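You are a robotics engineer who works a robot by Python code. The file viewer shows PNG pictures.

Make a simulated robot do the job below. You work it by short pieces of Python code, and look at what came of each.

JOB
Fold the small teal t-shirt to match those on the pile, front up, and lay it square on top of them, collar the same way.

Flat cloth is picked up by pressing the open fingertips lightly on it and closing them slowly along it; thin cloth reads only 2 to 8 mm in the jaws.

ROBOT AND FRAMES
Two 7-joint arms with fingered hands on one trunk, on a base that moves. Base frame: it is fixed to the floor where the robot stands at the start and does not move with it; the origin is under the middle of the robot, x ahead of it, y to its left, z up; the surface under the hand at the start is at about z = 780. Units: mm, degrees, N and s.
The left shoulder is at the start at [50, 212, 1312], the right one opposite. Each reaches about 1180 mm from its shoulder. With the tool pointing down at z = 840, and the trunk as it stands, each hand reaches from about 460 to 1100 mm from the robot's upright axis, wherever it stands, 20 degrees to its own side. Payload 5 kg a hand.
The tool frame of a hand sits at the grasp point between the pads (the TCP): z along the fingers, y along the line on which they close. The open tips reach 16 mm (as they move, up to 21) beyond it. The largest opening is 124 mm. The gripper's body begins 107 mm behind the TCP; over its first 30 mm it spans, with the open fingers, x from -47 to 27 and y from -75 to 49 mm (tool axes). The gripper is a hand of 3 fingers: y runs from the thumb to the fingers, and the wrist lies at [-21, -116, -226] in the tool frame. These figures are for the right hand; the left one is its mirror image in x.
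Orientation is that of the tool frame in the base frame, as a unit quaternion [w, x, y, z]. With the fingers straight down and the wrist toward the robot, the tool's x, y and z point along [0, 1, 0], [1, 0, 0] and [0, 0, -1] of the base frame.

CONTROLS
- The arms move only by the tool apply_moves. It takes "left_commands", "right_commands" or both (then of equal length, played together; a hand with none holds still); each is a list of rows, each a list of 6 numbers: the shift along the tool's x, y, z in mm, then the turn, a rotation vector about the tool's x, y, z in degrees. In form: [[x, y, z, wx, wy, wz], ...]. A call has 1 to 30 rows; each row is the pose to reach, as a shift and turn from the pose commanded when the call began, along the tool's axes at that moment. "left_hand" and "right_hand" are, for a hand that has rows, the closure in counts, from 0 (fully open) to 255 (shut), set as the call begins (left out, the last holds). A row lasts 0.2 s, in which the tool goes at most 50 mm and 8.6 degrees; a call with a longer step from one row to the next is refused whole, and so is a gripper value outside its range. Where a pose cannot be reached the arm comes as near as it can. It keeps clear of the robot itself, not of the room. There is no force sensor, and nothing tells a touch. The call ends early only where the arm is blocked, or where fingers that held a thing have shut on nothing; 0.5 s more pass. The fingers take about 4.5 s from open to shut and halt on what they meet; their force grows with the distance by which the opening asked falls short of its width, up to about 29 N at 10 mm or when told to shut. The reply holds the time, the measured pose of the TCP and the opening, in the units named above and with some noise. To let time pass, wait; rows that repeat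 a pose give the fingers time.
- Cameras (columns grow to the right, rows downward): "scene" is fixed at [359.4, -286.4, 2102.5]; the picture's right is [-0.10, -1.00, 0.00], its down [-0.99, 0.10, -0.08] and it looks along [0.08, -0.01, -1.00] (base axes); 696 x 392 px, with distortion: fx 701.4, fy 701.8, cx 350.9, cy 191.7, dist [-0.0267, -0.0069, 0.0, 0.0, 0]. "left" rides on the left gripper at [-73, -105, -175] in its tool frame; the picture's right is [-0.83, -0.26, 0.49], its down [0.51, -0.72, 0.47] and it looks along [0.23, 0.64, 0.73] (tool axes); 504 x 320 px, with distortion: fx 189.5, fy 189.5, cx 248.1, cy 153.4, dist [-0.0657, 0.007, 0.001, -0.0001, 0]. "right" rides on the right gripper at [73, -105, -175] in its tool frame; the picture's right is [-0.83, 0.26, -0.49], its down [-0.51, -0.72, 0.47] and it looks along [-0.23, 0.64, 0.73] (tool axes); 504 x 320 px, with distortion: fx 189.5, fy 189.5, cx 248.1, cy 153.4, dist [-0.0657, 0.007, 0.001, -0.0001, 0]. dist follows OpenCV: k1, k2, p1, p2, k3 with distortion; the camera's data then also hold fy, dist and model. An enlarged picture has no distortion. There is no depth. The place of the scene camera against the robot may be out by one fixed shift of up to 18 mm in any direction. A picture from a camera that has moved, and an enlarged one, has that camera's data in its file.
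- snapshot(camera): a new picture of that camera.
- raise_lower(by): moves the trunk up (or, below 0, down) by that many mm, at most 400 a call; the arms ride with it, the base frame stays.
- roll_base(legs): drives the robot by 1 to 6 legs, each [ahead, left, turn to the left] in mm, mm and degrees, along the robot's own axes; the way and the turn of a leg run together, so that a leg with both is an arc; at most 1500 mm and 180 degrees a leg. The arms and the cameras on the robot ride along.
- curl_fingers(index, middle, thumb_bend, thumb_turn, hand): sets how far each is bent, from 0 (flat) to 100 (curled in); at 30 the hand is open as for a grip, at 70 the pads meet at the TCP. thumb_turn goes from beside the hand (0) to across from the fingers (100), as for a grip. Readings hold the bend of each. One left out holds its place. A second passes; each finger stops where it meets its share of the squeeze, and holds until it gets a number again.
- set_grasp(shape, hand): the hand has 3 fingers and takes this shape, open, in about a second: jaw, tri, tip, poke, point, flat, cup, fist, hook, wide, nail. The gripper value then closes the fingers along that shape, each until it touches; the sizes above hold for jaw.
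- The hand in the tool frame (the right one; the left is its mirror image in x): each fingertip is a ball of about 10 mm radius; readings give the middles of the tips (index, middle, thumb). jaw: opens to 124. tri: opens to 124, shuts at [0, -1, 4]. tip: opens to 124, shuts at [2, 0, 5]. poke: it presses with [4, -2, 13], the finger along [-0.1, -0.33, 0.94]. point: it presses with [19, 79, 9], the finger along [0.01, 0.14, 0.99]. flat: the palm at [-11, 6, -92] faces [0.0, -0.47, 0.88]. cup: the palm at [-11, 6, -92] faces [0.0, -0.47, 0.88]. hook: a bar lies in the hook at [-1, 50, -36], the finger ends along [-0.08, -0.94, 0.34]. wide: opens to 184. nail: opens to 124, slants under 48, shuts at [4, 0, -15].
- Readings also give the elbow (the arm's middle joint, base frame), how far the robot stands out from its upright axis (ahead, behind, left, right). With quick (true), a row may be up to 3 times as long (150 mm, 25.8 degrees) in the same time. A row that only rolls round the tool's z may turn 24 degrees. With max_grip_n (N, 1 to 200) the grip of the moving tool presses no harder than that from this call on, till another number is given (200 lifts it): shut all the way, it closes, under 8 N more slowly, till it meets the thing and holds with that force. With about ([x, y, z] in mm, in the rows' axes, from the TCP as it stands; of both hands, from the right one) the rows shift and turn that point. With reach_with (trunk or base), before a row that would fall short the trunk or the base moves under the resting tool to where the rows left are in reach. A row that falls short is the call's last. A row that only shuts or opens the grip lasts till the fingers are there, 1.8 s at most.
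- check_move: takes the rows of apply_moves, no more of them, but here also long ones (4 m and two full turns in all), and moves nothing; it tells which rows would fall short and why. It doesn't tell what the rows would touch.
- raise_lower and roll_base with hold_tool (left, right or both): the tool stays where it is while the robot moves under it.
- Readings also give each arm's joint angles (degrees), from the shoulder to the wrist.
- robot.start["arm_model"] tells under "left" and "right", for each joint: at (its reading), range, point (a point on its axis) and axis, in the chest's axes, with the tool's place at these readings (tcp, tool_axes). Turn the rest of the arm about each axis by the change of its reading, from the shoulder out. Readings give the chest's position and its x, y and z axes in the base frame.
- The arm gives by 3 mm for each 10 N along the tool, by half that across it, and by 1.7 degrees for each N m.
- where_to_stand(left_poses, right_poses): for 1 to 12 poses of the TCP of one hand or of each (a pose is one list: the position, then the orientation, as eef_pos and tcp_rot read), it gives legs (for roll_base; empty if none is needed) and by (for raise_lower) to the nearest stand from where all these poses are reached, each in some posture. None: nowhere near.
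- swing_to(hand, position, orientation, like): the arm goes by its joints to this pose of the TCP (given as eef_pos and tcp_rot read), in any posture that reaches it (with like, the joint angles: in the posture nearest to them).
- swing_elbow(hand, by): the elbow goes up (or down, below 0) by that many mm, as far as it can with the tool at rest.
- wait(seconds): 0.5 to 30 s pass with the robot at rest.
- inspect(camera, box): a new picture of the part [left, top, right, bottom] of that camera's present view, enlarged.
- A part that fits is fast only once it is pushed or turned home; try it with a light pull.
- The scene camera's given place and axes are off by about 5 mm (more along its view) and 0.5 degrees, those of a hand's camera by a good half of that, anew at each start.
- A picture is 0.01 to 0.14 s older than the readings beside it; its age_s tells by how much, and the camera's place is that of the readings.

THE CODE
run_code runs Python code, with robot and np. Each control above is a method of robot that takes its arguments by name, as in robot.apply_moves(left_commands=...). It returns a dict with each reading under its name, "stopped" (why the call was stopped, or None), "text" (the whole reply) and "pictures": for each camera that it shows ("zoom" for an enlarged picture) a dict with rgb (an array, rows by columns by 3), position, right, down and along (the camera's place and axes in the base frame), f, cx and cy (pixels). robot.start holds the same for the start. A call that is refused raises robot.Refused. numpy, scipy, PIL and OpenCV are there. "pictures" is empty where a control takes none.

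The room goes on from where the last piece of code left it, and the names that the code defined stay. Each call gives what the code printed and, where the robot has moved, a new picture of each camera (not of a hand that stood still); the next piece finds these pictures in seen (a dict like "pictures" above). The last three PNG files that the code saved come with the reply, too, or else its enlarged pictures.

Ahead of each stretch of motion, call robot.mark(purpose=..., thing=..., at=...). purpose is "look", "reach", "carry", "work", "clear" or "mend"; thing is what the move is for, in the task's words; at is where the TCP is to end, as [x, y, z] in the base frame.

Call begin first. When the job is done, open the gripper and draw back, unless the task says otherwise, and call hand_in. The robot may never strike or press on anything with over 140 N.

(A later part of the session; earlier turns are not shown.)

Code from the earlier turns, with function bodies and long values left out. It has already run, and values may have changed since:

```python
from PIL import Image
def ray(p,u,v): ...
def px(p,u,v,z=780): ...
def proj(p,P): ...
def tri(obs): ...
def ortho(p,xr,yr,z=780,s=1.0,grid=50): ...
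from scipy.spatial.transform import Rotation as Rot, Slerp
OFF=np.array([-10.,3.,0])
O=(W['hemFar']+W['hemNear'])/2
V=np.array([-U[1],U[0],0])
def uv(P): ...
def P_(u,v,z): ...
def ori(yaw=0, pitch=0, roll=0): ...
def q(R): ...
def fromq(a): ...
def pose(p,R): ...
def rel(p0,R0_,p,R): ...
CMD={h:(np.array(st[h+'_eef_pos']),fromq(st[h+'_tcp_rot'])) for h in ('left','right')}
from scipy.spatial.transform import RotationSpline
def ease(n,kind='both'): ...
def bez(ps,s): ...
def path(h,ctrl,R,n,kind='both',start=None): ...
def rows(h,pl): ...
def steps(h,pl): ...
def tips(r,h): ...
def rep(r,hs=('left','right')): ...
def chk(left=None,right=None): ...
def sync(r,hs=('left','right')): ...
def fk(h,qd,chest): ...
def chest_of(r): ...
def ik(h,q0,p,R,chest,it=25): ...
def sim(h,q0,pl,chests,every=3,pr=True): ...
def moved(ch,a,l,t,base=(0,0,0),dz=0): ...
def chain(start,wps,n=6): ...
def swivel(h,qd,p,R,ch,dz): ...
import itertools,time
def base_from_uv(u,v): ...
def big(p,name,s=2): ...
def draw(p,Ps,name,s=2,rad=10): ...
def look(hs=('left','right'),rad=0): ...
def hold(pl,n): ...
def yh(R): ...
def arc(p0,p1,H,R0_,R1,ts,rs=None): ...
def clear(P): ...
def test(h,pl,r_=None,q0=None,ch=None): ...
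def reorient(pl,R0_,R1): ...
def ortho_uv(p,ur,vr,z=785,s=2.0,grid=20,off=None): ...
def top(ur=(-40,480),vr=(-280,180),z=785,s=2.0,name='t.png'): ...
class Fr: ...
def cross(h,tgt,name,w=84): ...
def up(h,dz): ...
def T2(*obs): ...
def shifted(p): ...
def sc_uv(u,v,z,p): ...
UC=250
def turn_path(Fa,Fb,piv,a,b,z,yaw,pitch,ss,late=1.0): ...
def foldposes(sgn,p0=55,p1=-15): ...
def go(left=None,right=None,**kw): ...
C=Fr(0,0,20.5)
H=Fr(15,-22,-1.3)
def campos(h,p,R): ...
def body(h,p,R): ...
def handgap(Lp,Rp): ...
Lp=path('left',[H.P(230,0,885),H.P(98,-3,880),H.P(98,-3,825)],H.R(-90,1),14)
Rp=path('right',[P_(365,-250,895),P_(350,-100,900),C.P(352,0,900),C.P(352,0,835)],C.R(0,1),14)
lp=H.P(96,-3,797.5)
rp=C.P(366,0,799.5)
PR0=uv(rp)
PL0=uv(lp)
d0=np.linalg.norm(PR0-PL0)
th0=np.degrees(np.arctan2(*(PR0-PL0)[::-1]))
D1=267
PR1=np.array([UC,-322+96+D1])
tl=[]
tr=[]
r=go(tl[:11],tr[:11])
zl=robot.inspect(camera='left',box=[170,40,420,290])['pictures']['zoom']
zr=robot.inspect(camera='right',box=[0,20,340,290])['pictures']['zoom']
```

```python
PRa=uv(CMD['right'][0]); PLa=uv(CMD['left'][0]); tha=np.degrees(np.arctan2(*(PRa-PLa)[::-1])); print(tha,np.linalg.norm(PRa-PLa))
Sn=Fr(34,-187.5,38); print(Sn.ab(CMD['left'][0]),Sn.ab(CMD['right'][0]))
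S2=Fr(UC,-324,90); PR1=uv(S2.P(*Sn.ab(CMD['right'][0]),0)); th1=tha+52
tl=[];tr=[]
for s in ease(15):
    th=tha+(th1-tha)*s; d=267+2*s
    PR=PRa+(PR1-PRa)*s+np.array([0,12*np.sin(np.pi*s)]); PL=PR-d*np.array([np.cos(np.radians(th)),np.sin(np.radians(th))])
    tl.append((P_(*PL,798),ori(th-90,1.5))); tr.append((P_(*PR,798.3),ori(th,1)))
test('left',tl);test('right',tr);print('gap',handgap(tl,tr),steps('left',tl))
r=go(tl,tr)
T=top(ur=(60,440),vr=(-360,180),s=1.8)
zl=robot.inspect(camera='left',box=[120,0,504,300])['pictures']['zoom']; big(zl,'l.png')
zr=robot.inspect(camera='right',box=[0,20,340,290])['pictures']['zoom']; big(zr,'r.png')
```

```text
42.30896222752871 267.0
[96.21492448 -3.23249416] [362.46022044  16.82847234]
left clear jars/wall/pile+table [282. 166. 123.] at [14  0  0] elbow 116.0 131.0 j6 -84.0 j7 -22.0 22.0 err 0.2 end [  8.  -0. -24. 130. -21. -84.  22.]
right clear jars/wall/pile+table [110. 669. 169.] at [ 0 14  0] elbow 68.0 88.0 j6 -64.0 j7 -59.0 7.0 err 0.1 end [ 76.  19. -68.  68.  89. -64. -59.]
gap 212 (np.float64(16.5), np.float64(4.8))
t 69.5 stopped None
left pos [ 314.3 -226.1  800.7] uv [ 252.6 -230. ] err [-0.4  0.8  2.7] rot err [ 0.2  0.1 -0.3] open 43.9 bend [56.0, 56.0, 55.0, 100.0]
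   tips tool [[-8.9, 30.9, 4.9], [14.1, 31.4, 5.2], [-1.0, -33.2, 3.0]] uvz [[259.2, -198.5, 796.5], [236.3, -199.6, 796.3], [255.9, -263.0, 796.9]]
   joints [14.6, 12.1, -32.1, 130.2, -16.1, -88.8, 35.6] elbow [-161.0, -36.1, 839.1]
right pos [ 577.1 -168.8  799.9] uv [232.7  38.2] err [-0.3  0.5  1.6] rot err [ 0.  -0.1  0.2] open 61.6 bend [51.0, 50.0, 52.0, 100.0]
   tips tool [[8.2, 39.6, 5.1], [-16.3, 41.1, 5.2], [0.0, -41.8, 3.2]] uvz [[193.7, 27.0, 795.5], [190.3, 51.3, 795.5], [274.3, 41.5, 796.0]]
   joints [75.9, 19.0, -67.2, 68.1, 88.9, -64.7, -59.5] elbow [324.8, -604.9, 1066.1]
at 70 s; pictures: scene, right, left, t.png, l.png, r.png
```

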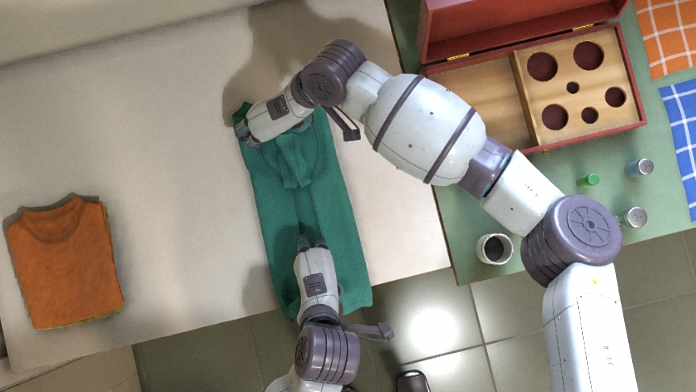

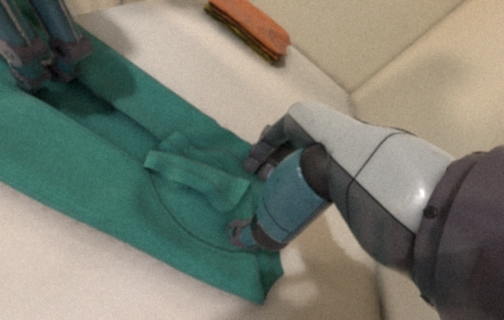

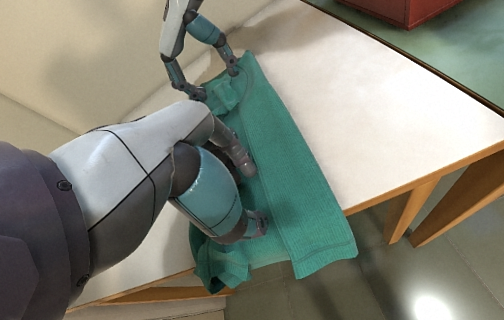

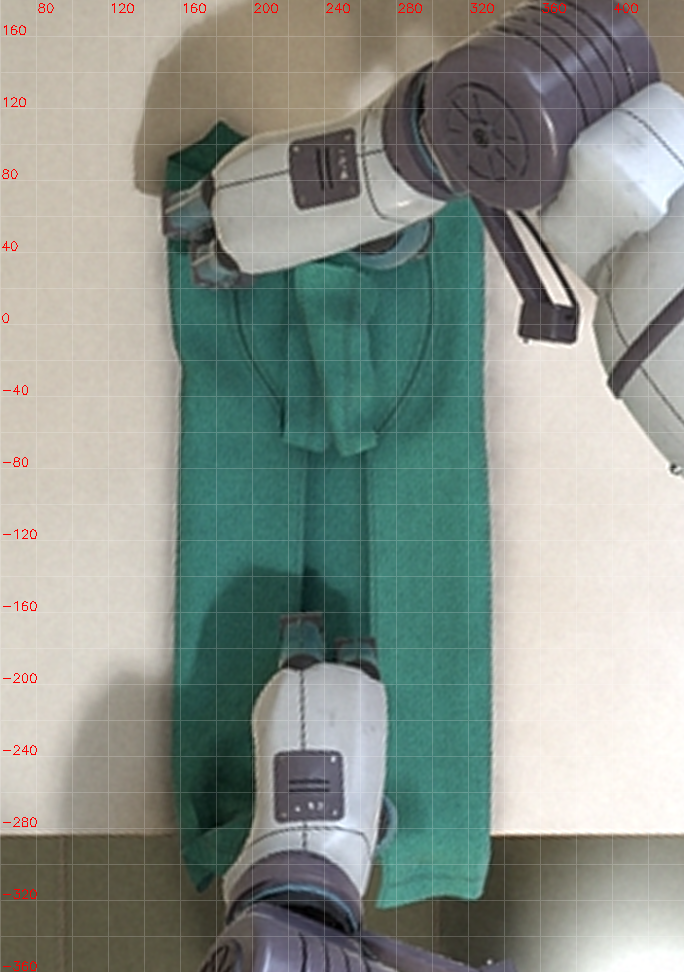

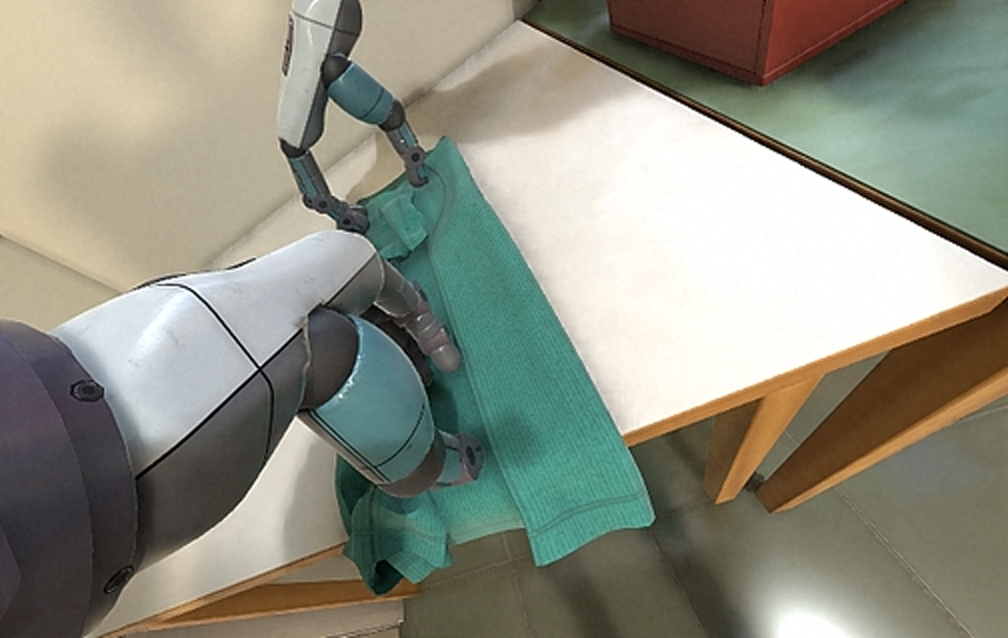

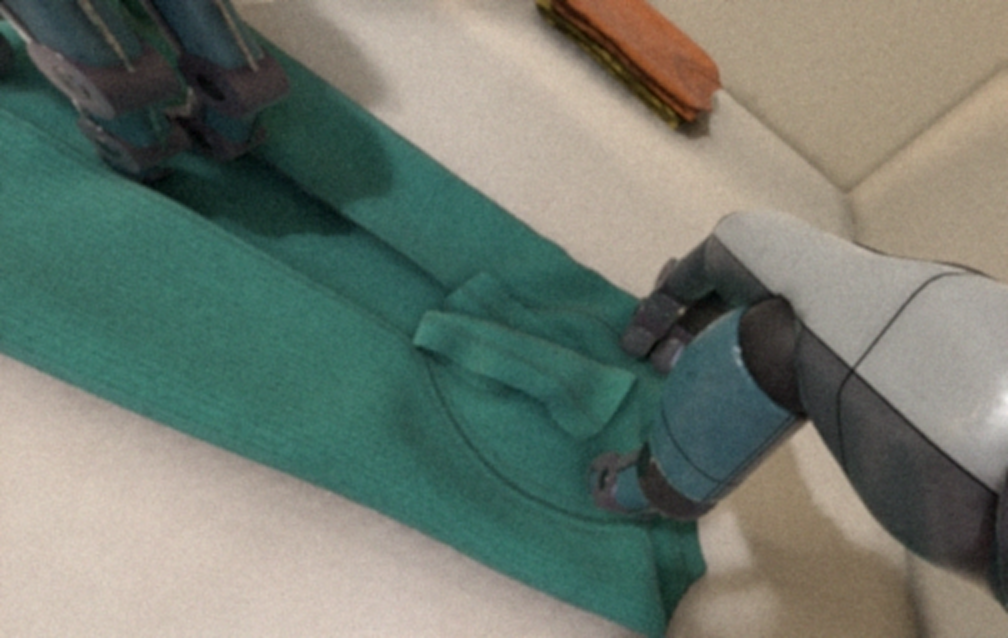

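```python
UC=244; ch=chest_of(r)
def path2(h,ctrl,Rs,n,kind='both',start=None):
    p0,R0_=start or CMD[h]; ts_=[0]+[a for a,_ in Rs]; rs=RotationSpline(ts_,Rot.concatenate([R0_]+[b for _,b in Rs]))
    return [(bez([p0]+list(ctrl),s),rs(min(s,1))) for s in ease(n,kind)]
gL=ori(0,60,-18); gR=ori(0,60,18)
Lp=path2('left',[P_(250,-230,890),P_(205,-330,870),P_(188,-390,860),P_(188,-365,792)],[(0.15,ori(4,5,-1)),(0.6,ori(0,42,-14)),(1,gL)],22)
Rp=path2('right',[P_(240,38,930),P_(330,-50,900),P_(360,-330,890),P_(320,-420,860),P_(300,-365,792)],[(0.1,ori(88,3,0)),(0.55,ori(30,28,10)),(1,gR)],22)
for h,pl in (('left',Lp),('right',Rp)):
    test(h,pl); sim(h,r[h+'_joint angles'],pl,ch,3)
chk(Lp,Rp); print('gap',handgap(Lp,Rp))
for upz in (60,120):
    q0=swivel('left',r['left_joint angles'],*CMD['left'],ch,upz); print(upz,q0.round(0)); sim('left',q0,Lp,ch,11)
qd,_=sim('left',r['left_joint angles'],Lp[:11],ch,11)
for upz in (60,120):
    q0=swivel('left',qd,*Lp[10],ch,upz); print('mid',upz,q0.round(0),uv(fk('left',q0,ch)[2][3])); sim('left',q0,Lp[11:],ch,11)
```

```text
left clear jars/wall/pile+table [285. 178. 180.] at [ 0 10  0] elbow 120.0 144.0 j6 -90.0 j7 35.0 83.0 err 0.2 end [-29. -18.   9. 120. -55.  43.  56.]
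left 3 [ 15.  12. -32. 133. -17. -90.  35.] elbow uvz [  -3. -674.] 839.0 wrist [ 238. -361.] 1040.0 e0.000
left 6 [ 11.  15. -32. 138. -18. -87.  36.] elbow uvz [ -23. -699.] 845.0 wrist [ 222. -397.] 1056.0 e0.000
left 9 [ -1.  23. -32. 144. -27. -65.  45.] elbow uvz [ -94. -793.] 884.0 wrist [ 182. -477.] 1026.0 e0.000
left 12 [-20.  26. -24. 141. -52. -30.  67.] elbow uvz [-117. -918.] 956.0 wrist [ 137. -555.] 954.0 e0.000
left 15 [-34.  -8.  -1. 134. -72.  20.  75.] elbow uvz [  145. -1023.] 1002.0 wrist [ 112. -596.] 890.0 e0.000
left 18 [-33. -15.   6. 127. -61.  35.  62.] elbow uvz [  202. -1008.] 1002.0 wrist [ 102. -608.] 841.0 e0.000
left 21 [-30. -17.   9. 122. -56.  41.  57.] elbow uvz [ 215. -990.] 988.0 wrist [  99. -605.] 803.0 e0.001
left 22 [-29. -18.   9. 120. -55.  43.  56.] elbow uvz [ 217. -986.] 985.0 wrist [  98. -603.] 796.0 e0.000
right clear jars/wall/pile+table [127. 671. 185.] at [9 0 0] elbow 69.0 140.0 j6 -64.0 j7 -58.0 49.0 err 0.3 end [-31. -12.  -7. 119. -42.  33.  35.]
right 3 [ 76.  22. -66.  75.  88. -64. -52.] elbow uvz [ 657. -278.] 1074.0 wrist [364.  55.] 1059.0 e0.000
right 6 [ 73.  32. -64.  91.  82. -56. -33.] elbow uvz [ 729. -317.] 1072.0 wrist [408. -12.] 1088.0 e0.000
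right 9 [ 58.  46. -59. 116.  55. -42.   6.] elbow uvz [ 826. -430.] 1047.0 wrist [ 465. -174.] 1073.0 e0.000
right 12 [ 19.  47. -39. 137.   6. -39.  41.] elbow uvz [ 836. -642.] 968.0 wrist [ 478. -385.] 1019.0 e0.000
right 15 [-17.  29. -25. 139. -32. -19.  49.] elbow uvz [ 722. -895.] 952.0 wrist [ 456. -541.] 944.0 e0.001
right 18 [-32.   2. -13. 130. -46.  14.  45.] elbow uvz [  508. -1020.] 989.0 wrist [ 422. -604.] 865.0 e0.000
right 21 [-32. -11.  -7. 120. -43.  31.  37.] elbow uvz [  408. -1008.] 990.0 wrist [ 395. -606.] 806.0 e0.000
right 22 [-31. -12.  -7. 119. -42.  33.  35.] elbow uvz [  395. -1002.] 988.0 wrist [ 390. -603.] 796.0 e0.001
L steps (np.float64(15.8), np.float64(6.4))
R steps (np.float64(46.4), np.float64(9.4))
every row is in reach
gap 81
60 [ 32.  31. -53. 130.  -6. -93.  62.]
left 11 [ 13.  50. -60. 143. -51. -66.  86.] elbow uvz [-267. -680.] 981.0 wrist [ 151. -533.] 980.0 e0.000
left 22 [   5.   52.  -65.  120. -105.  -65.  129.] elbow uvz [-277. -725.] 997.0 wrist [  98. -603.] 796.0 e0.000
120 [ 47.  37. -69. 130.   1. -94.  77.]
left 11 [ 33.  54. -82. 143. -50. -77.  95.] elbow uvz [-288. -583.] 1014.0 wrist [ 150. -533.] 980.0 e0.001
left 22 [ 25.  55. -89. 120. -98. -77. 126.] elbow uvz [-290. -630.] 1008.0 wrist [  98. -603.] 796.0 e0.000
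left 11 [-14.  28. -28. 143. -42. -42.  58.] elbow uvz [-130. -873.] 935.0 wrist [ 151. -533.] 980.0 e0.000
mid 60 [ 22.  53. -69. 143. -51. -71.  90.] [-280.16757903 -636.00064059]
left 11 [  14.   54.  -75.  120. -102.  -70.  127.] elbow uvz [-286. -682.] 1002.0 wrist [  98. -603.] 796.0 e0.000
mid 120 [  57.   53. -107.  143.  -48.  -88.  105.] [-282.9155042 -480.8799857]
left 11 [  47.   52. -115.  120.  -90.  -92.  125.] elbow uvz [-276. -526.] 1020.0 wrist [  98. -603.] 796.0 e0.000
at 70 s; pictures: scene
```

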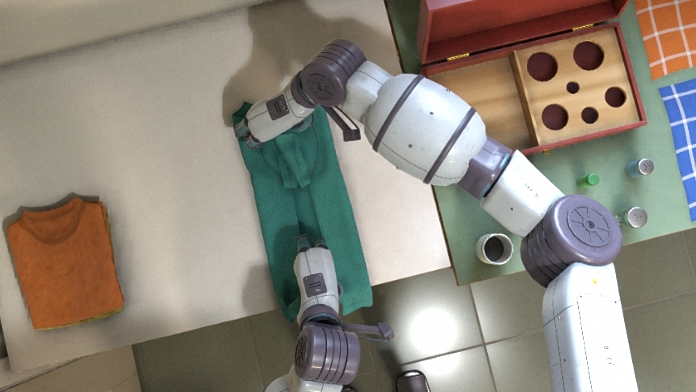

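```python
def summary(h,pl,q0,ch):
    qd,out=sim(h,q0,pl,ch,pr=False)
    E=np.array([list(uv(P[3]))+[P[3][2]] for _,P in out]); Q=np.array([a for a,_ in out])
    err=max(np.linalg.norm(fk(h,qq,ch)[0]-p) for qq,(p,R) in zip(Q,pl))
    return qd,E,Q,err
PG=65
gL=ori(0,PG,-18); gR=ori(0,PG,18)
def foldpath(h,sgn,n=12):
    u=UC+sgn*56; st=(P_(u,-303,788),ori(0,PG,sgn*18))
    return [st]+arc(st[0],P_(u,80,815),175,st[1],ori(0,-20,sgn*18),np.arange(1,n+1)/n)
res=[]
for y1,rl,pm in itertools.product((0,-12,-25),(-10,-22,-34),(30,42)):
    pl=path2('left',[P_(250,-230,890),P_(205,-330,870),P_(188,-390,860),P_(188,-365,785)],[(0.15,ori(2,5,-2)),(0.55,ori(y1,pm,rl)),(1,gL)],22)
    qd,E,Q,err=summary('left',pl+foldpath('left',-1),r['left_joint angles'],ch)
    print('L',y1,rl,pm,'umin %.0f vmin %.0f'%(E[:,0].min(),E[:,1].min()),'pre',E[21].round(0),Q[21].round(0),'elb',Q[:,3].max().round(),'err %.1f'%err,steps('left',pl)[1])
for y1,rl,pm,sm in itertools.product((0,12),(10,22),(28,),(0.45,0.55)):
    pl=path2('right',[P_(240,38,930),P_(330,-50,900),P_(360,-330,890),P_(320,-420,860),P_(300,-365,785)],[(0.08,ori(88,2,0)),(sm,ori(y1,pm,rl)),(1,gR)],28)
    qd,E,Q,err=summary('right',pl+foldpath('right',1),r['right_joint angles'],ch)
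    print('R',y1,rl,pm,sm,'umax %.0f vmin %.0f'%(E[:,0].max(),E[:,1].min()),'pre',E[27].round(0),Q[27].round(0),'elb',Q[:,3].max().round(),'err %.1f'%err,steps('right',pl))
```

```text
L 0 -10 30 umin -328 vmin -744 pre [-272. -552. 1006.] [  41.   51. -109.  116.  -97.  -91.  126.] elb 144.0 err 8.6 5.0
L 0 -10 42 umin -248 vmin -1018 pre [ 230. -971.  976.] [-27. -19.  12. 116. -51.  50.  51.] elb 143.0 err 0.3 6.8
L 0 -22 30 umin -302 vmin -775 pre [-252. -770.  982.] [  -2.   47.  -55.  116. -116.  -62.  135.] elb 144.0 err 5.2 5.7
L 0 -22 42 umin -205 vmin -1018 pre [ 148. -993.  971.] [-29.  -9.   4. 116. -37.  42.  39.] elb 143.0 err 0.1 7.6
L 0 -34 30 umin -164 vmin -1006 pre [  59. -996.  967.] [-29.   3.  -4. 116. -17.  36.  22.] elb 144.0 err 0.2 7.4
L 0 -34 42 umin -152 vmin -1007 pre [  81. -997.  968.] [-29.  -0.  -2. 116. -22.  37.  27.] elb 143.0 err 0.2 8.9
L -12 -10 30 umin -330 vmin -739 pre [-276. -572. 1003.] [  37.   52. -104.  116.  -98.  -88.  127.] elb 144.0 err 9.3 5.4
L -12 -10 42 umin -202 vmin -1018 pre [ 144. -994.  971.] [-29.  -8.   3. 116. -36.  41.  39.] elb 144.0 err 0.3 7.4
L -12 -22 30 umin -201 vmin -1005 pre [  52. -995.  967.] [-29.   3.  -5. 116. -15.  36.  21.] elb 144.0 err 0.2 6.6
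L -12 -22 42 umin -182 vmin -1006 pre [  73. -997.  968.] [-29.   1.  -3. 116. -20.  37.  25.] elb 143.0 err 0.2 8.4
L -12 -34 30 umin -246 vmin -987 pre [  -8. -984.  966.] [-28.  11. -10. 116.   1.  35.   6.] elb 143.0 err 0.2 8.3
L -12 -34 42 umin -232 vmin -992 pre [  16. -990.  967.] [-28.   8.  -8. 116.  -6.  35.  12.] elb 142.0 err 0.1 9.8
L -25 -10 30 umin -271 vmin -1010 pre [ 109. -997.  969.] [-29.  -4.   0. 116. -28.  39.  32.] elb 144.0 err 2.8 7.0
L -25 -10 42 umin -215 vmin -1003 pre [  63. -996.  967.] [-29.   2.  -4. 116. -18.  36.  23.] elb 143.0 err 0.2 8.7
L -25 -22 30 umin -274 vmin -983 pre [ -21. -980.  966.] [-27.  13. -12. 116.   5.  35.   3.] elb 143.0 err 0.2 8.2
L -25 -22 42 umin -266 vmin -988 pre [   2. -987.  966.] [-28.  10.  -9. 116.  -2.  35.   9.] elb 143.0 err 0.2 9.8
L -25 -34 30 umin -331 vmin -940 pre [-109. -939.  968.] [-24.  25. -21. 116.  29.  39. -18.] elb 142.0 err 0.3 9.9
L -25 -34 42 umin -323 vmin -960 pre [ -72. -960.  967.] [-25.  20. -17. 116.  19.  37.  -9.] elb 142.0 err 0.2 11.3
R 0 10 28 0.45 umax 785 vmin -797 pre [ 775. -754.  927.] [   5.   38.  -64.  114. -113.  -61.  125.] elb 139.0 err 0.3 (np.float64(36.5), np.float64(13.1))
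R 0 10 28 0.55 umax 797 vmin -784 pre [ 777. -747.  927.] [   6.   39.  -65.  114. -113.  -62.  125.] elb 140.0 err 0.2 (np.float64(36.5), np.float64(10.7))
R 0 22 28 0.45 umax 792 vmin -975 pre [ 703. -872.  928.] [ -12.   28.  -41.  114. -132.  -45.  138.] elb 139.0 err 32.1 (np.float64(36.5), np.float64(12.9))
R 0 22 28 0.55 umax 811 vmin -966 pre [ 708. -866.  928.] [ -11.   28.  -43.  114. -131.  -46.  137.] elb 140.0 err 32.1 (np.float64(36.5), np.float64(10.5))
R 12 10 28 0.45 umax 793 vmin -895 pre [ 734. -832.  926.] [  -7.   32.  -49.  114. -124.  -50.  132.] elb 139.0 err 0.3 (np.float64(36.5), np.float64(11.3))
R 12 10 28 0.55 umax 815 vmin -875 pre [ 741. -822.  926.] [  -5.   33.  -51.  114. -123.  -52.  131.] elb 141.0 err 0.3 (np.float64(36.5), np.float64(9.2))
R 12 22 28 0.45 umax 807 vmin -1025 pre [ 356. -986.  987.] [-30. -17.  -2. 114. -45.  43.  36.] elb 139.0 err 0.2 (np.float64(36.5), np.float64(11.2))
R 12 22 28 0.55 umax 830 vmin -1025 pre [ 354. -986.  987.] [-30. -18.  -2. 114. -45.  43.  36.] elb 139.0 err 0.2 (np.float64(36.5), np.float64(9.1))
at 70 s; pictures: none, as the robot has not moved
```

```python
Lp=path2('left',[P_(252,-230,860),P_(225,-235,865),P_(200,-250,860)],[(0.2,ori(4,3,0)),(1,ori(0,15,-10))],14)
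Rp=path2('right',[P_(235,38,890),P_(310,0,900),P_(335,-140,890)],[(0.12,ori(90,1,0)),(0.6,ori(48,8,5)),(1,ori(12,15,12))],14)
print(steps('right',Rp),handgap(Lp,Rp)); qL=test('left',Lp); qR=test('right',Rp)
bs=r['robot x, y, heading']; ch2=moved(ch,-100,0,0,bs); d=ch2[0]-ch[0]
for h,sgn,pl0,q0 in (('left',-1,Lp,qL),('right',1,Rp,qR)):
    st=(pl0[-1][0]+d,pl0[-1][1]); u=UC+sgn*56
    pl=path(h,[P_(u+sgn*5,-390,860),P_(u,-365,785)],ori(0,PG,sgn*18),12,start=st)
    qd,E,Q,err=summary(h,pl+foldpath(h,sgn),q0,ch2)
    print(h,'u %.0f..%.0f vmin %.0f zmin %.0f'%(E[:,0].min(),E[:,0].max(),E[:,1].min(),E[:,2].min()),'pre',E[11].round(0),Q[11].round(0),'end',Q[-1].round(0),'elb',Q[:,3].max().round(),'err %.1f'%err)
    test(h,pl+foldpath(h,sgn),q0=q0,ch=ch2)
```

```text
(np.float64(26.4), np.float64(10.1)) 142
left clear jars/wall/pile+table [285. 207. 179.] at [ 0 13  0] elbow 130.0 142.0 j6 -91.0 j7 34.0 38.0 err 0.2 end [  4.  24. -23. 142.  -7. -68.  38.]
right clear jars/wall/pile+table [124. 670. 184.] at [12  0  0] elbow 69.0 130.0 j6 -64.0 j7 -58.0 60.0 err 0.2 end [ 43.  44. -52. 130.  11. -63.  60.]
left u -197..120 vmin -1043 zmin 876 pre [  120. -1022.   910.] [-17.  -5.   2. 113. -37.  32.  42.] end [ 71.  17. -39.  56.  47. -72.  28.] elb 142.0 err 0.2
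left clear jars/wall/pile+table [423. 111. 179.] at [15 17 23] elbow 56.0 142.0 j6 -73.0 j7 28.0 59.0 err 0.2 end [ 71.  17. -39.  56.  47. -72.  28.]
right u 563..819 vmin -854 zmin 884 pre [ 742. -836.  902.] [   7.   33.  -53.  111. -111.  -50.  128.] end [ 74.  10. -44.  53.  45. -71.  34.] elb 136.0 err 0.2
right clear jars/wall/pile+table [134. 708. 182.] at [23 15 13] elbow 53.0 136.0 j6 -72.0 j7 34.0 128.0 err 0.2 end [ 74.  10. -44.  53.  45. -71.  34.]
at 70 s; pictures: none, as the robot has not moved
```

```python
Lp=path2('left',[P_(252,-230,860),P_(225,-235,865),P_(200,-250,860)],[(0.2,ori(4,3,0)),(1,ori(0,15,-10))],16)
Rp=path2('right',[P_(235,38,890),P_(310,0,900),P_(335,-140,890)],[(0.12,ori(89,1,0)),(0.6,ori(50,8,5)),(1,ori(18,15,12))],16)
print(steps('right',Rp))
robot.mark(purpose='reach',thing='overhanging hem corners of the teal t-shirt',at=[float(a) for a in P_(300,-365,785)])
r=go(Lp,Rp)
r=robot.roll_base(legs=[[-100,0,0]]); LAST=r; sync(r); rep(r); print(r['robot x, y, heading'],r['stands out'])
T=top(ur=(60,440),vr=(-360,180),s=1.8)
```

```text
(np.float64(23.3), np.float64(8.0))
t 73.8 stopped None
left pos [ 287.1 -176.9  860.4] uv [ 200.  -250.1] err [-0.1 -0.1  0.4] rot err [-0.  -0.1  0.2] open 42.1 bend [56.0, 56.0, 57.0, 100.0]
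   tips tool [[-8.9, 30.9, 4.9], [14.1, 31.4, 5.2], [0.2, -33.1, 3.0]] uvz [[209.6, -219.3, 865.3], [187.0, -217.8, 861.2], [200.5, -281.3, 848.9]]
   joints [3.7, 23.7, -23.1, 142.0, -7.2, -68.4, 38.3] elbow [-252.9, 49.9, 875.9]
right pos [ 415.  -294.7  890.6] uv [ 334.6 -139.9] err [0.  0.4 0.6] rot err [ 0.1 -0.  -0.2] open 60.8 bend [51.0, 50.0, 50.0, 100.0]
   tips tool [[8.2, 39.6, 5.1], [-16.3, 41.1, 5.2], [0.0, -41.3, 3.7]] uvz [[314.0, -105.5, 897.7], [335.9, -95.5, 893.1], [345.8, -177.2, 876.4]]
   joints [43.8, 45.8, -50.7, 129.6, 17.2, -58.1, 53.6] elbow [126.1, -834.1, 998.1]
t 75.5 stopped None
left pos [ 188.5 -190.3  860.2] uv [ 199.5 -349.6] err [0. 0. 0.] rot err [0. 0. 0.] open 42.1 bend [56.0, 56.0, 57.0, 100.0]
   tips tool [[-8.9, 30.9, 4.9], [14.1, 31.4, 5.2], [0.2, -33.1, 3.0]] uvz [[209.0, -318.9, 865.1], [186.4, -317.3, 861.0], [199.9, -380.8, 848.7]]
   joints [3.7, 23.6, -23.1, 142.0, -7.3, -68.4, 38.3] elbow [-351.0, 36.0, 876.1]
right pos [ 316.4 -308.5  890.1] uv [ 334.5 -239.5] err [0. 0. 0.] rot err [0. 0. 0.] open 60.8 bend [51.0, 50.0, 50.0, 100.0]
   tips tool [[8.2, 39.6, 5.1], [-16.3, 41.1, 5.2], [0.0, -41.3, 3.7]] uvz [[313.8, -205.0, 897.2], [335.8, -195.1, 892.5], [345.6, -276.8, 875.9]]
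   joints [43.8, 45.8, -50.7, 129.6, 17.3, -58.1, 53.5] elbow [27.0, -847.0, 998.1]
[-259.7, -344.8, 7.9] [660.0, 260.0, 480.0, 630.0]
at 76 s; pictures: scene, right, left, t.png
```

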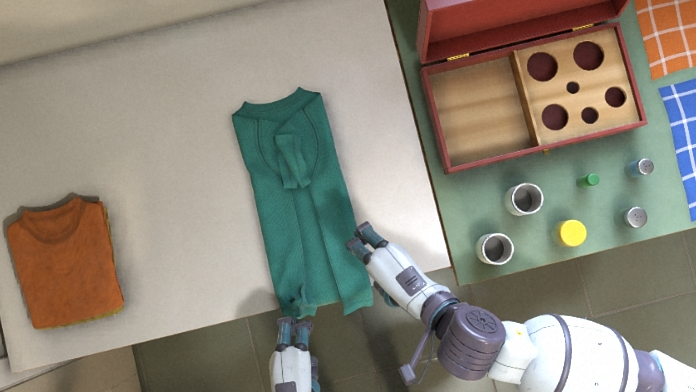

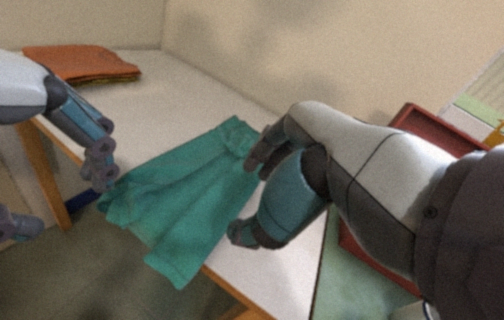

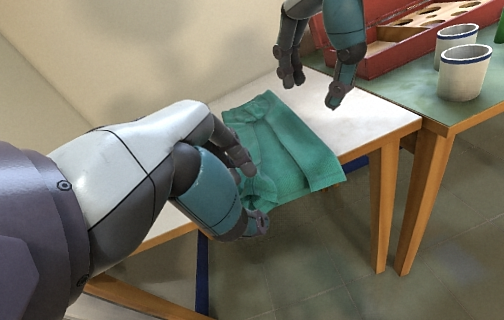

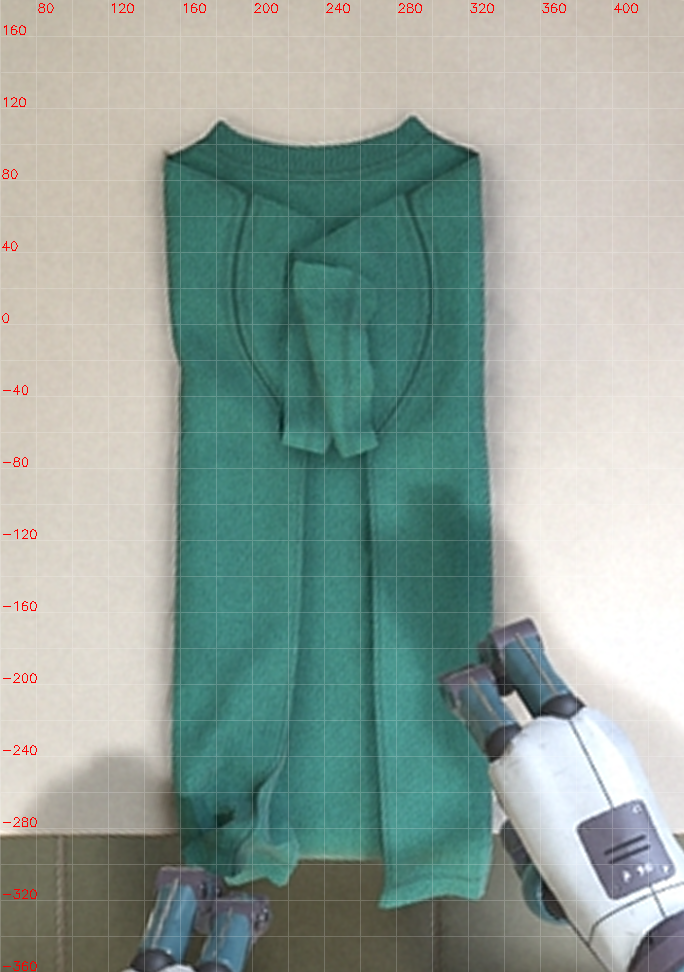

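```python
PG=70
Lp=path('left',[P_(190,-400,850),P_(188,-372,778)],ori(0,PG,-18),14)
Rp=path('right',[P_(320,-400,885),P_(305,-400,830),P_(302,-372,778)],ori(0,PG,18),14)
for h,pl in (('left',Lp),('right',Rp)):
    qd,E,Q,err=summary(h,pl,r[h+'_joint angles'],chest_of(r)); print(h,E[-1].round(0),E[:,1].min().round(),Q[-1].round(0),err)
print(handgap(Lp,Rp),steps('left',Lp),steps('right',Rp))
r=go(Lp,Rp,lh=115,rh=115)
zl=robot.inspect(camera='left',box=[190,120,420,280])['pictures']['zoom']; big(zl,'l.png')
zr=robot.inspect(camera='right',box=[84,120,314,280])['pictures']['zoom']; big(zr,'r.png')
zs=robot.inspect(camera='scene',box=[265,275,385,345])['pictures']['zoom']; Image.fromarray(ortho_uv(zs,(140,350),(-370,-240),780,5,10,OFF)).save('t.png')
```

```text
left [  144. -1014.   909.] -1052.0 [-17.  -8.   4. 109. -37.  42.  39.] 0.24655249635104262
right [ 722. -858.  896.] -914.0 [   4.   31.  -49.  108. -123.  -51.  136.] 0.15561328843323755
83 (np.float64(9.9), np.float64(5.4)) (np.float64(25.7), np.float64(5.5))
t 79.8 stopped None
left pos [ 164.  -182.   778.9] uv [ 187.9 -372.7] err [-0.7  0.1  0.9] rot err [ 0.  -0.4  0.3] open 67.0 bend [48.0, 48.0, 48.0, 100.0]
   tips tool [[-8.3, 44.5, 4.3], [16.0, 44.3, 5.0], [0.0, -44.5, 4.1]] uvz [[197.0, -356.2, 820.3], [174.0, -348.7, 817.4], [189.2, -383.9, 735.7]]
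   joints [-16.3, 6.0, -7.1, 109.2, -8.3, 35.7, 15.3] elbow [-492.0, -118.2, 904.8]
right pos [ 179.3 -294.9  778. ] uv [ 301.8 -373.3] err [-1.4  0.   0. ] rot err [ 0.2 -0.1  0.1] open 66.6 bend [48.0, 48.0, 49.0, 100.0]
   tips tool [[8.1, 43.8, 4.5], [-15.9, 43.0, 5.3], [0.0, -44.8, 3.5]] uvz [[292.8, -356.8, 818.6], [315.3, -349.3, 815.0], [300.6, -385.5, 734.7]]
   joints [4.3, 30.8, -49.7, 107.4, -123.2, -51.1, 135.9] elbow [-240.0, -779.9, 896.0]
at 80 s; pictures: scene, right, left, l.png, r.png, t.png
```

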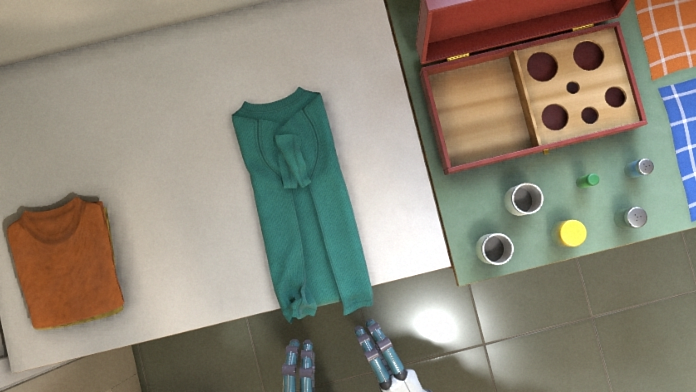

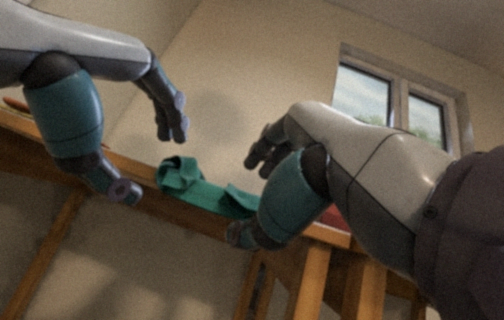

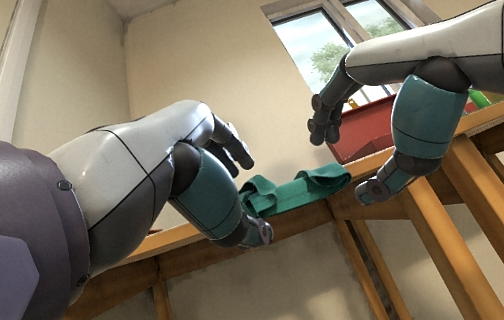

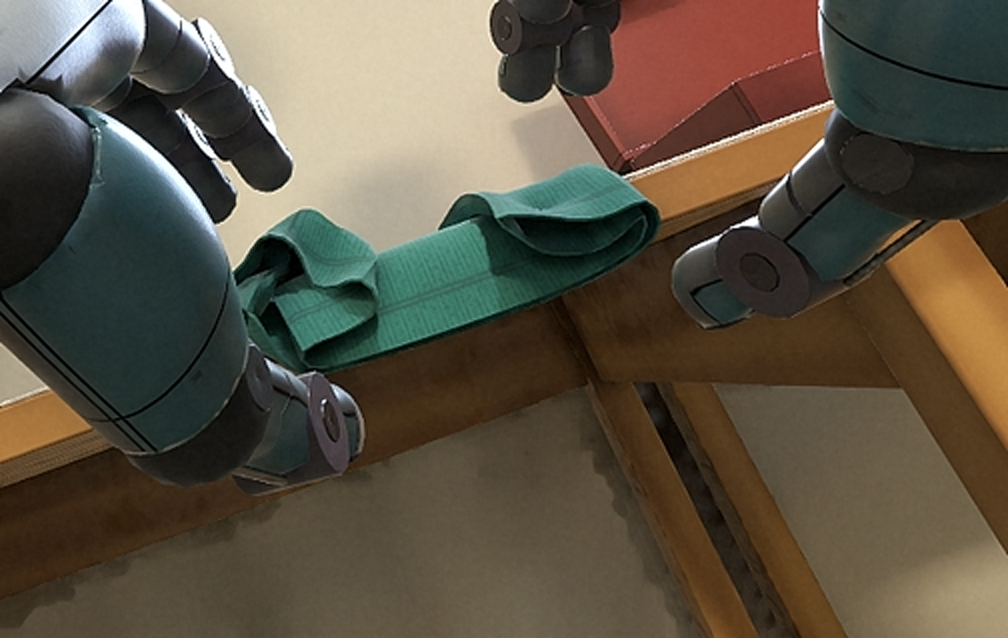

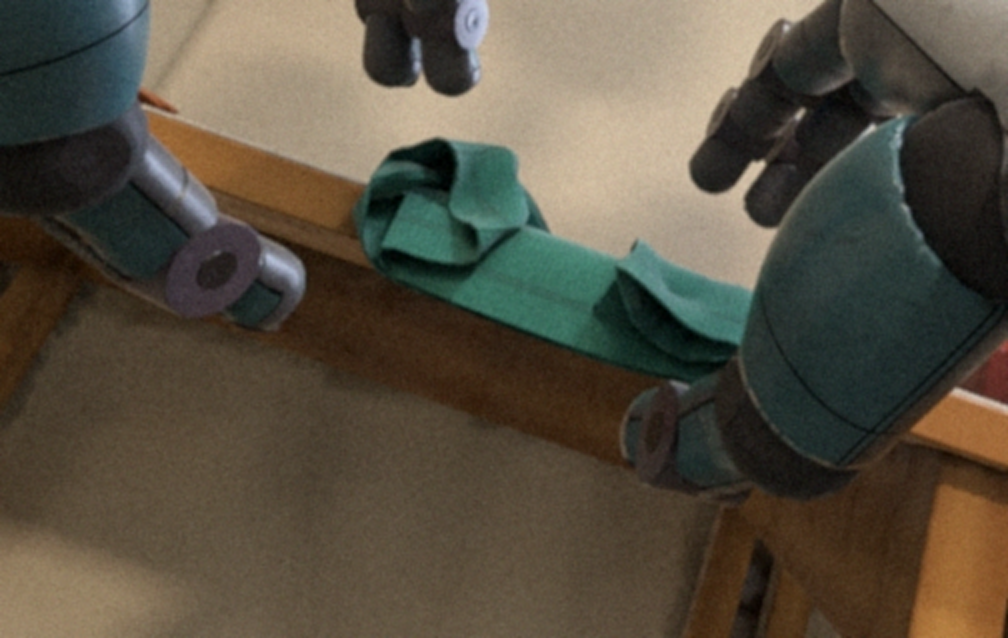

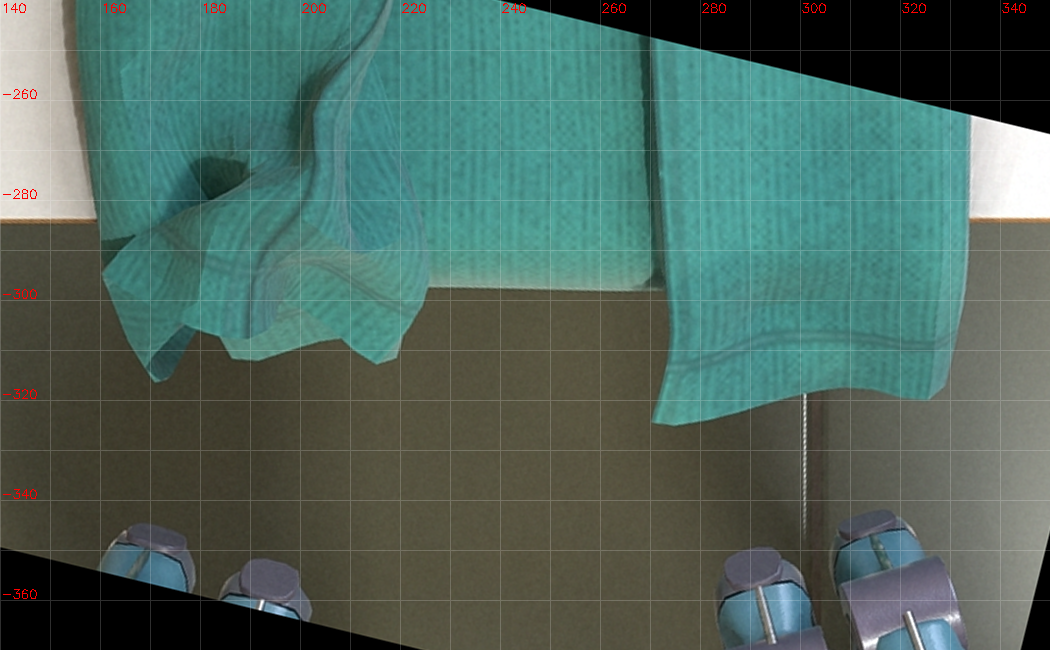

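```python
def atv(p,x,y,v,s=2):
    o,d=ray(p,x/s,y/s); t=(v-(o-O)@V)/(d@V); X=o+t*d; return np.r_[uv(X),X[2]].round(1)
print('cam L',uv(zl['position']),zl['position'][2],'cam R',uv(zr['position']),zr['position'][2])
for n,a,v in [('hem L',(320,368),-303),('hem mid',(450,335),-298),('hem R',(580,283),-305),('hem Rcorner',(655,238),-318),('top edge',(740,143),-284),('under edge',(740,188),-284),('under2',(745,200),-284),('top edge L',(20,405),-284),('under L',(20,455),-284),('under2 L',(20,478),-284),('lump top',(300,210),-300),('flap top',(590,165),-295)]: print('L',n,atv(zl,*a,v))
for n,a,v in [('hem Lcorner',(378,268),-312),('hem L',(420,290),-303),('hem mid',(530,335),-298),('hem R',(680,378),-305),('top edge',(250,145),-284),('under edge',(250,200),-284),('under2',(255,225),-284),('lump top',(440,140),-300)]: print('R',n,atv(zr,*a,v))
zs_=shifted(zs)
def T3(*obs):
    X,res=tri(obs); return np.r_[uv(X),X[2]].round(1),res
print('flap corner',T3((zl,470/2,195/2),(zr,637/2,242/2)),T3((zl,470/2,195/2),(zr,637/2,242/2),(zs_,*proj(zs_,P_(270.5,-324.5,780)))))
print('inner corner',T3((zl,305/2,358/2),(zr,385/2,250/2)))
print('lump pt',T3((zl,378/2,315/2),(zr,478/2,262/2)))
za=robot.inspect(camera='left',box=[270,160,354,213])['pictures']['zoom']; big(za,'a.png')
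zb=robot.inspect(camera='left',box=[225,165,309,218])['pictures']['zoom']; big(zb,'b.png')
```

```text
cam L [ 204.44731357 -586.60125674] 743.5 cam R [ 286.7976384  -587.04171161] 743.6
L hem L [ 192.2 -303.   748.8]
L hem mid [ 244.  -298.   744.1]
L hem R [ 296.3 -305.   745.8]
L hem Rcorner [ 324.2 -318.   751.5]
L top edge [ 390.8 -284.   776.9]
L under edge [ 380.8 -284.   759.7]
L under2 [ 380.  -284.   754.6]
L top edge L [  66.4 -284.   776. ]
L under L [  62.4 -284.   757. ]
L under2 L [  60.7 -284.   748.5]
L lump top [ 205.7 -300.   810.4]
L flap top [ 325.1 -295.   787.9]
R hem Lcorner [ 186.6 -312.   748.8]
R hem L [ 201.7 -303.   746.5]
R hem mid [ 246.6 -298.   744.6]
R hem R [ 306.6 -305.   748. ]
R top edge [ 103.7 -284.   778.7]
R under edge [ 115.7 -284.   757.6]
R under2 [ 122.8 -284.   749.1]
R lump top [ 181.6 -300.   804.6]
flap corner (array([ 273.1, -300.7,  792. ]), array([0.1, 0.1])) (array([ 271. , -322.7,  788.4]), array([3.1, 3.2, 0.9]))
inner corner (array([ 189. , -320.5,  754.4]), array([0.9, 0.9]))
lump pt (array([ 219.9, -312.4,  761.1]), array([1.7, 1.7]))
at 80 s; pictures: a.png, b.png
```

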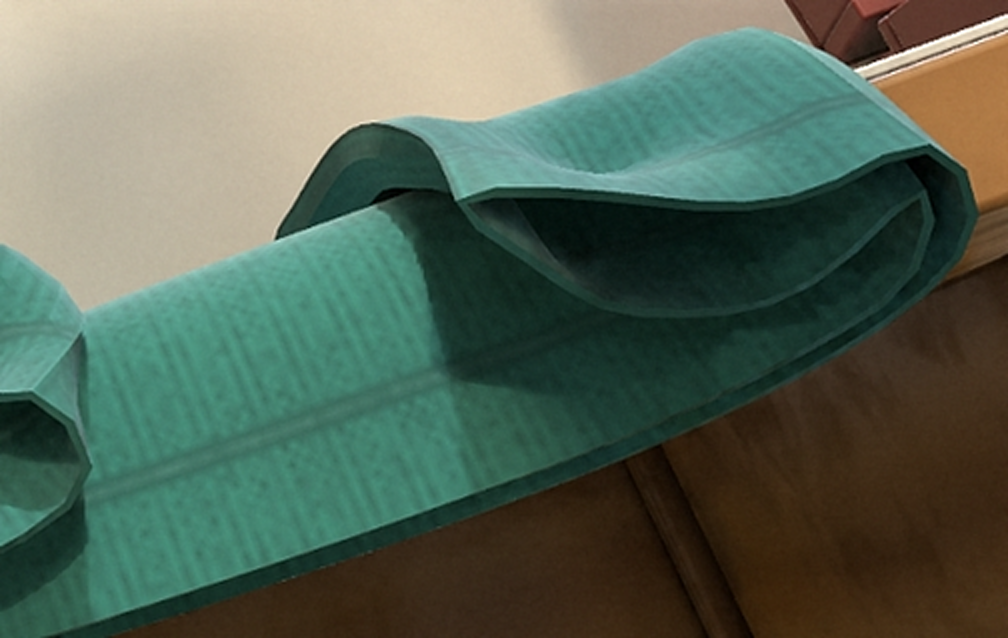

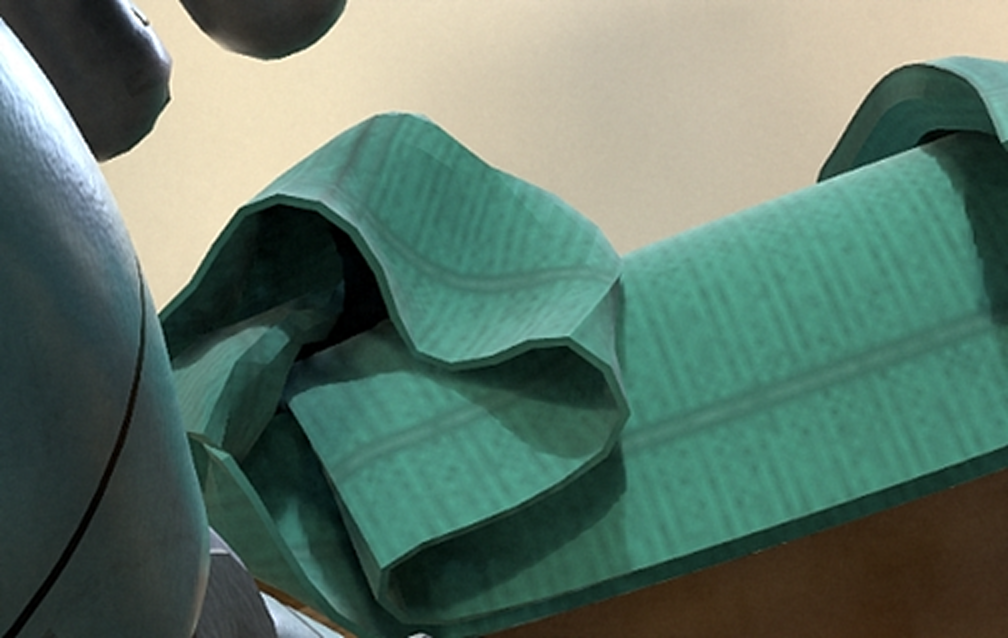

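```python
PG=86
gL=ori(0,PG,-18); gR=ori(0,PG,18)
def bythumb(u,v,z,R,y): return P_(u,v,z)-R.apply([0,-y,4])
yL,yR=51,46
Lp=path2('left',[bythumb(186,-350,722,gL,yL),bythumb(186,-283,724,gL,yL)],[(0.6,ori(0,PG-2,-18)),(1,gL)],9)
Rp=path2('right',[bythumb(304,-350,722,gR,yR),bythumb(304,-283,724,gR,yR)],[(0.6,ori(0,PG-2,18)),(1,gR)],9)
for h,pl in (('left',Lp),('right',Rp)):
    qd,E,Q,err=summary(h,pl,r[h+'_joint angles'],chest_of(r)); print(h,E[-1].round(0),Q[-1].round(0),round(err,1))
robot.mark(purpose='reach',thing='overhanging hem corners of the teal t-shirt',at=[float(a) for a in Rp[-1][0]])
r=go(Lp,Rp,lh=88,rh=110)
zl=robot.inspect(camera='left',box=[190,110,440,280])['pictures']['zoom']; big(zl,'l.png')
zr=robot.inspect(camera='right',box=[64,110,314,280])['pictures']['zoom']; big(zr,'r.png')
```

```text
left [  45. -901.  853.] [-1.  4. -6. 92. -8. 53. 13.] 0.3
right [ 691. -761.  870.] [  17.   27.  -53.   90. -135.  -64.  148.] 0.3
t 82.0 stopped None
left pos [ 251.2 -166.6  775.1] uv [ 184.8 -284.2] err [-0.9 -0.2 -0. ] rot err [-0.1  0.2 -0.1] open 83.2 bend [43.0, 44.0, 43.0, 99.0]
   tips tool [[-9.2, 49.5, 5.6], [16.2, 50.2, 5.8], [-0.2, -50.8, 3.9]] uvz [[195.3, -278.1, 824.3], [171.2, -270.0, 824.4], [186.2, -284.2, 724.2]]
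   joints [0.0, 12.4, -14.9, 92.5, 5.7, 52.9, 2.6] elbow [-375.0, -52.9, 857.8]
right pos [ 268.3 -286.   770.3] uv [ 305.4 -284. ] err [-0.3 -0.3  0.1] rot err [-0.1  0.1  0.1] open 69.8 bend [48.0, 47.0, 48.0, 100.0]
   tips tool [[7.1, 45.1, 5.3], [-16.2, 44.2, 4.9], [-0.3, -46.3, 4.1]] uvz [[296.9, -277.9, 815.1], [319.2, -271.1, 813.7], [304.6, -283.3, 723.8]]
   joints [17.6, 26.8, -52.8, 90.1, -134.4, -63.6, 147.5] elbow [-150.0, -735.8, 870.9]
at 82 s; pictures: scene, right, left, l.png, r.png
```

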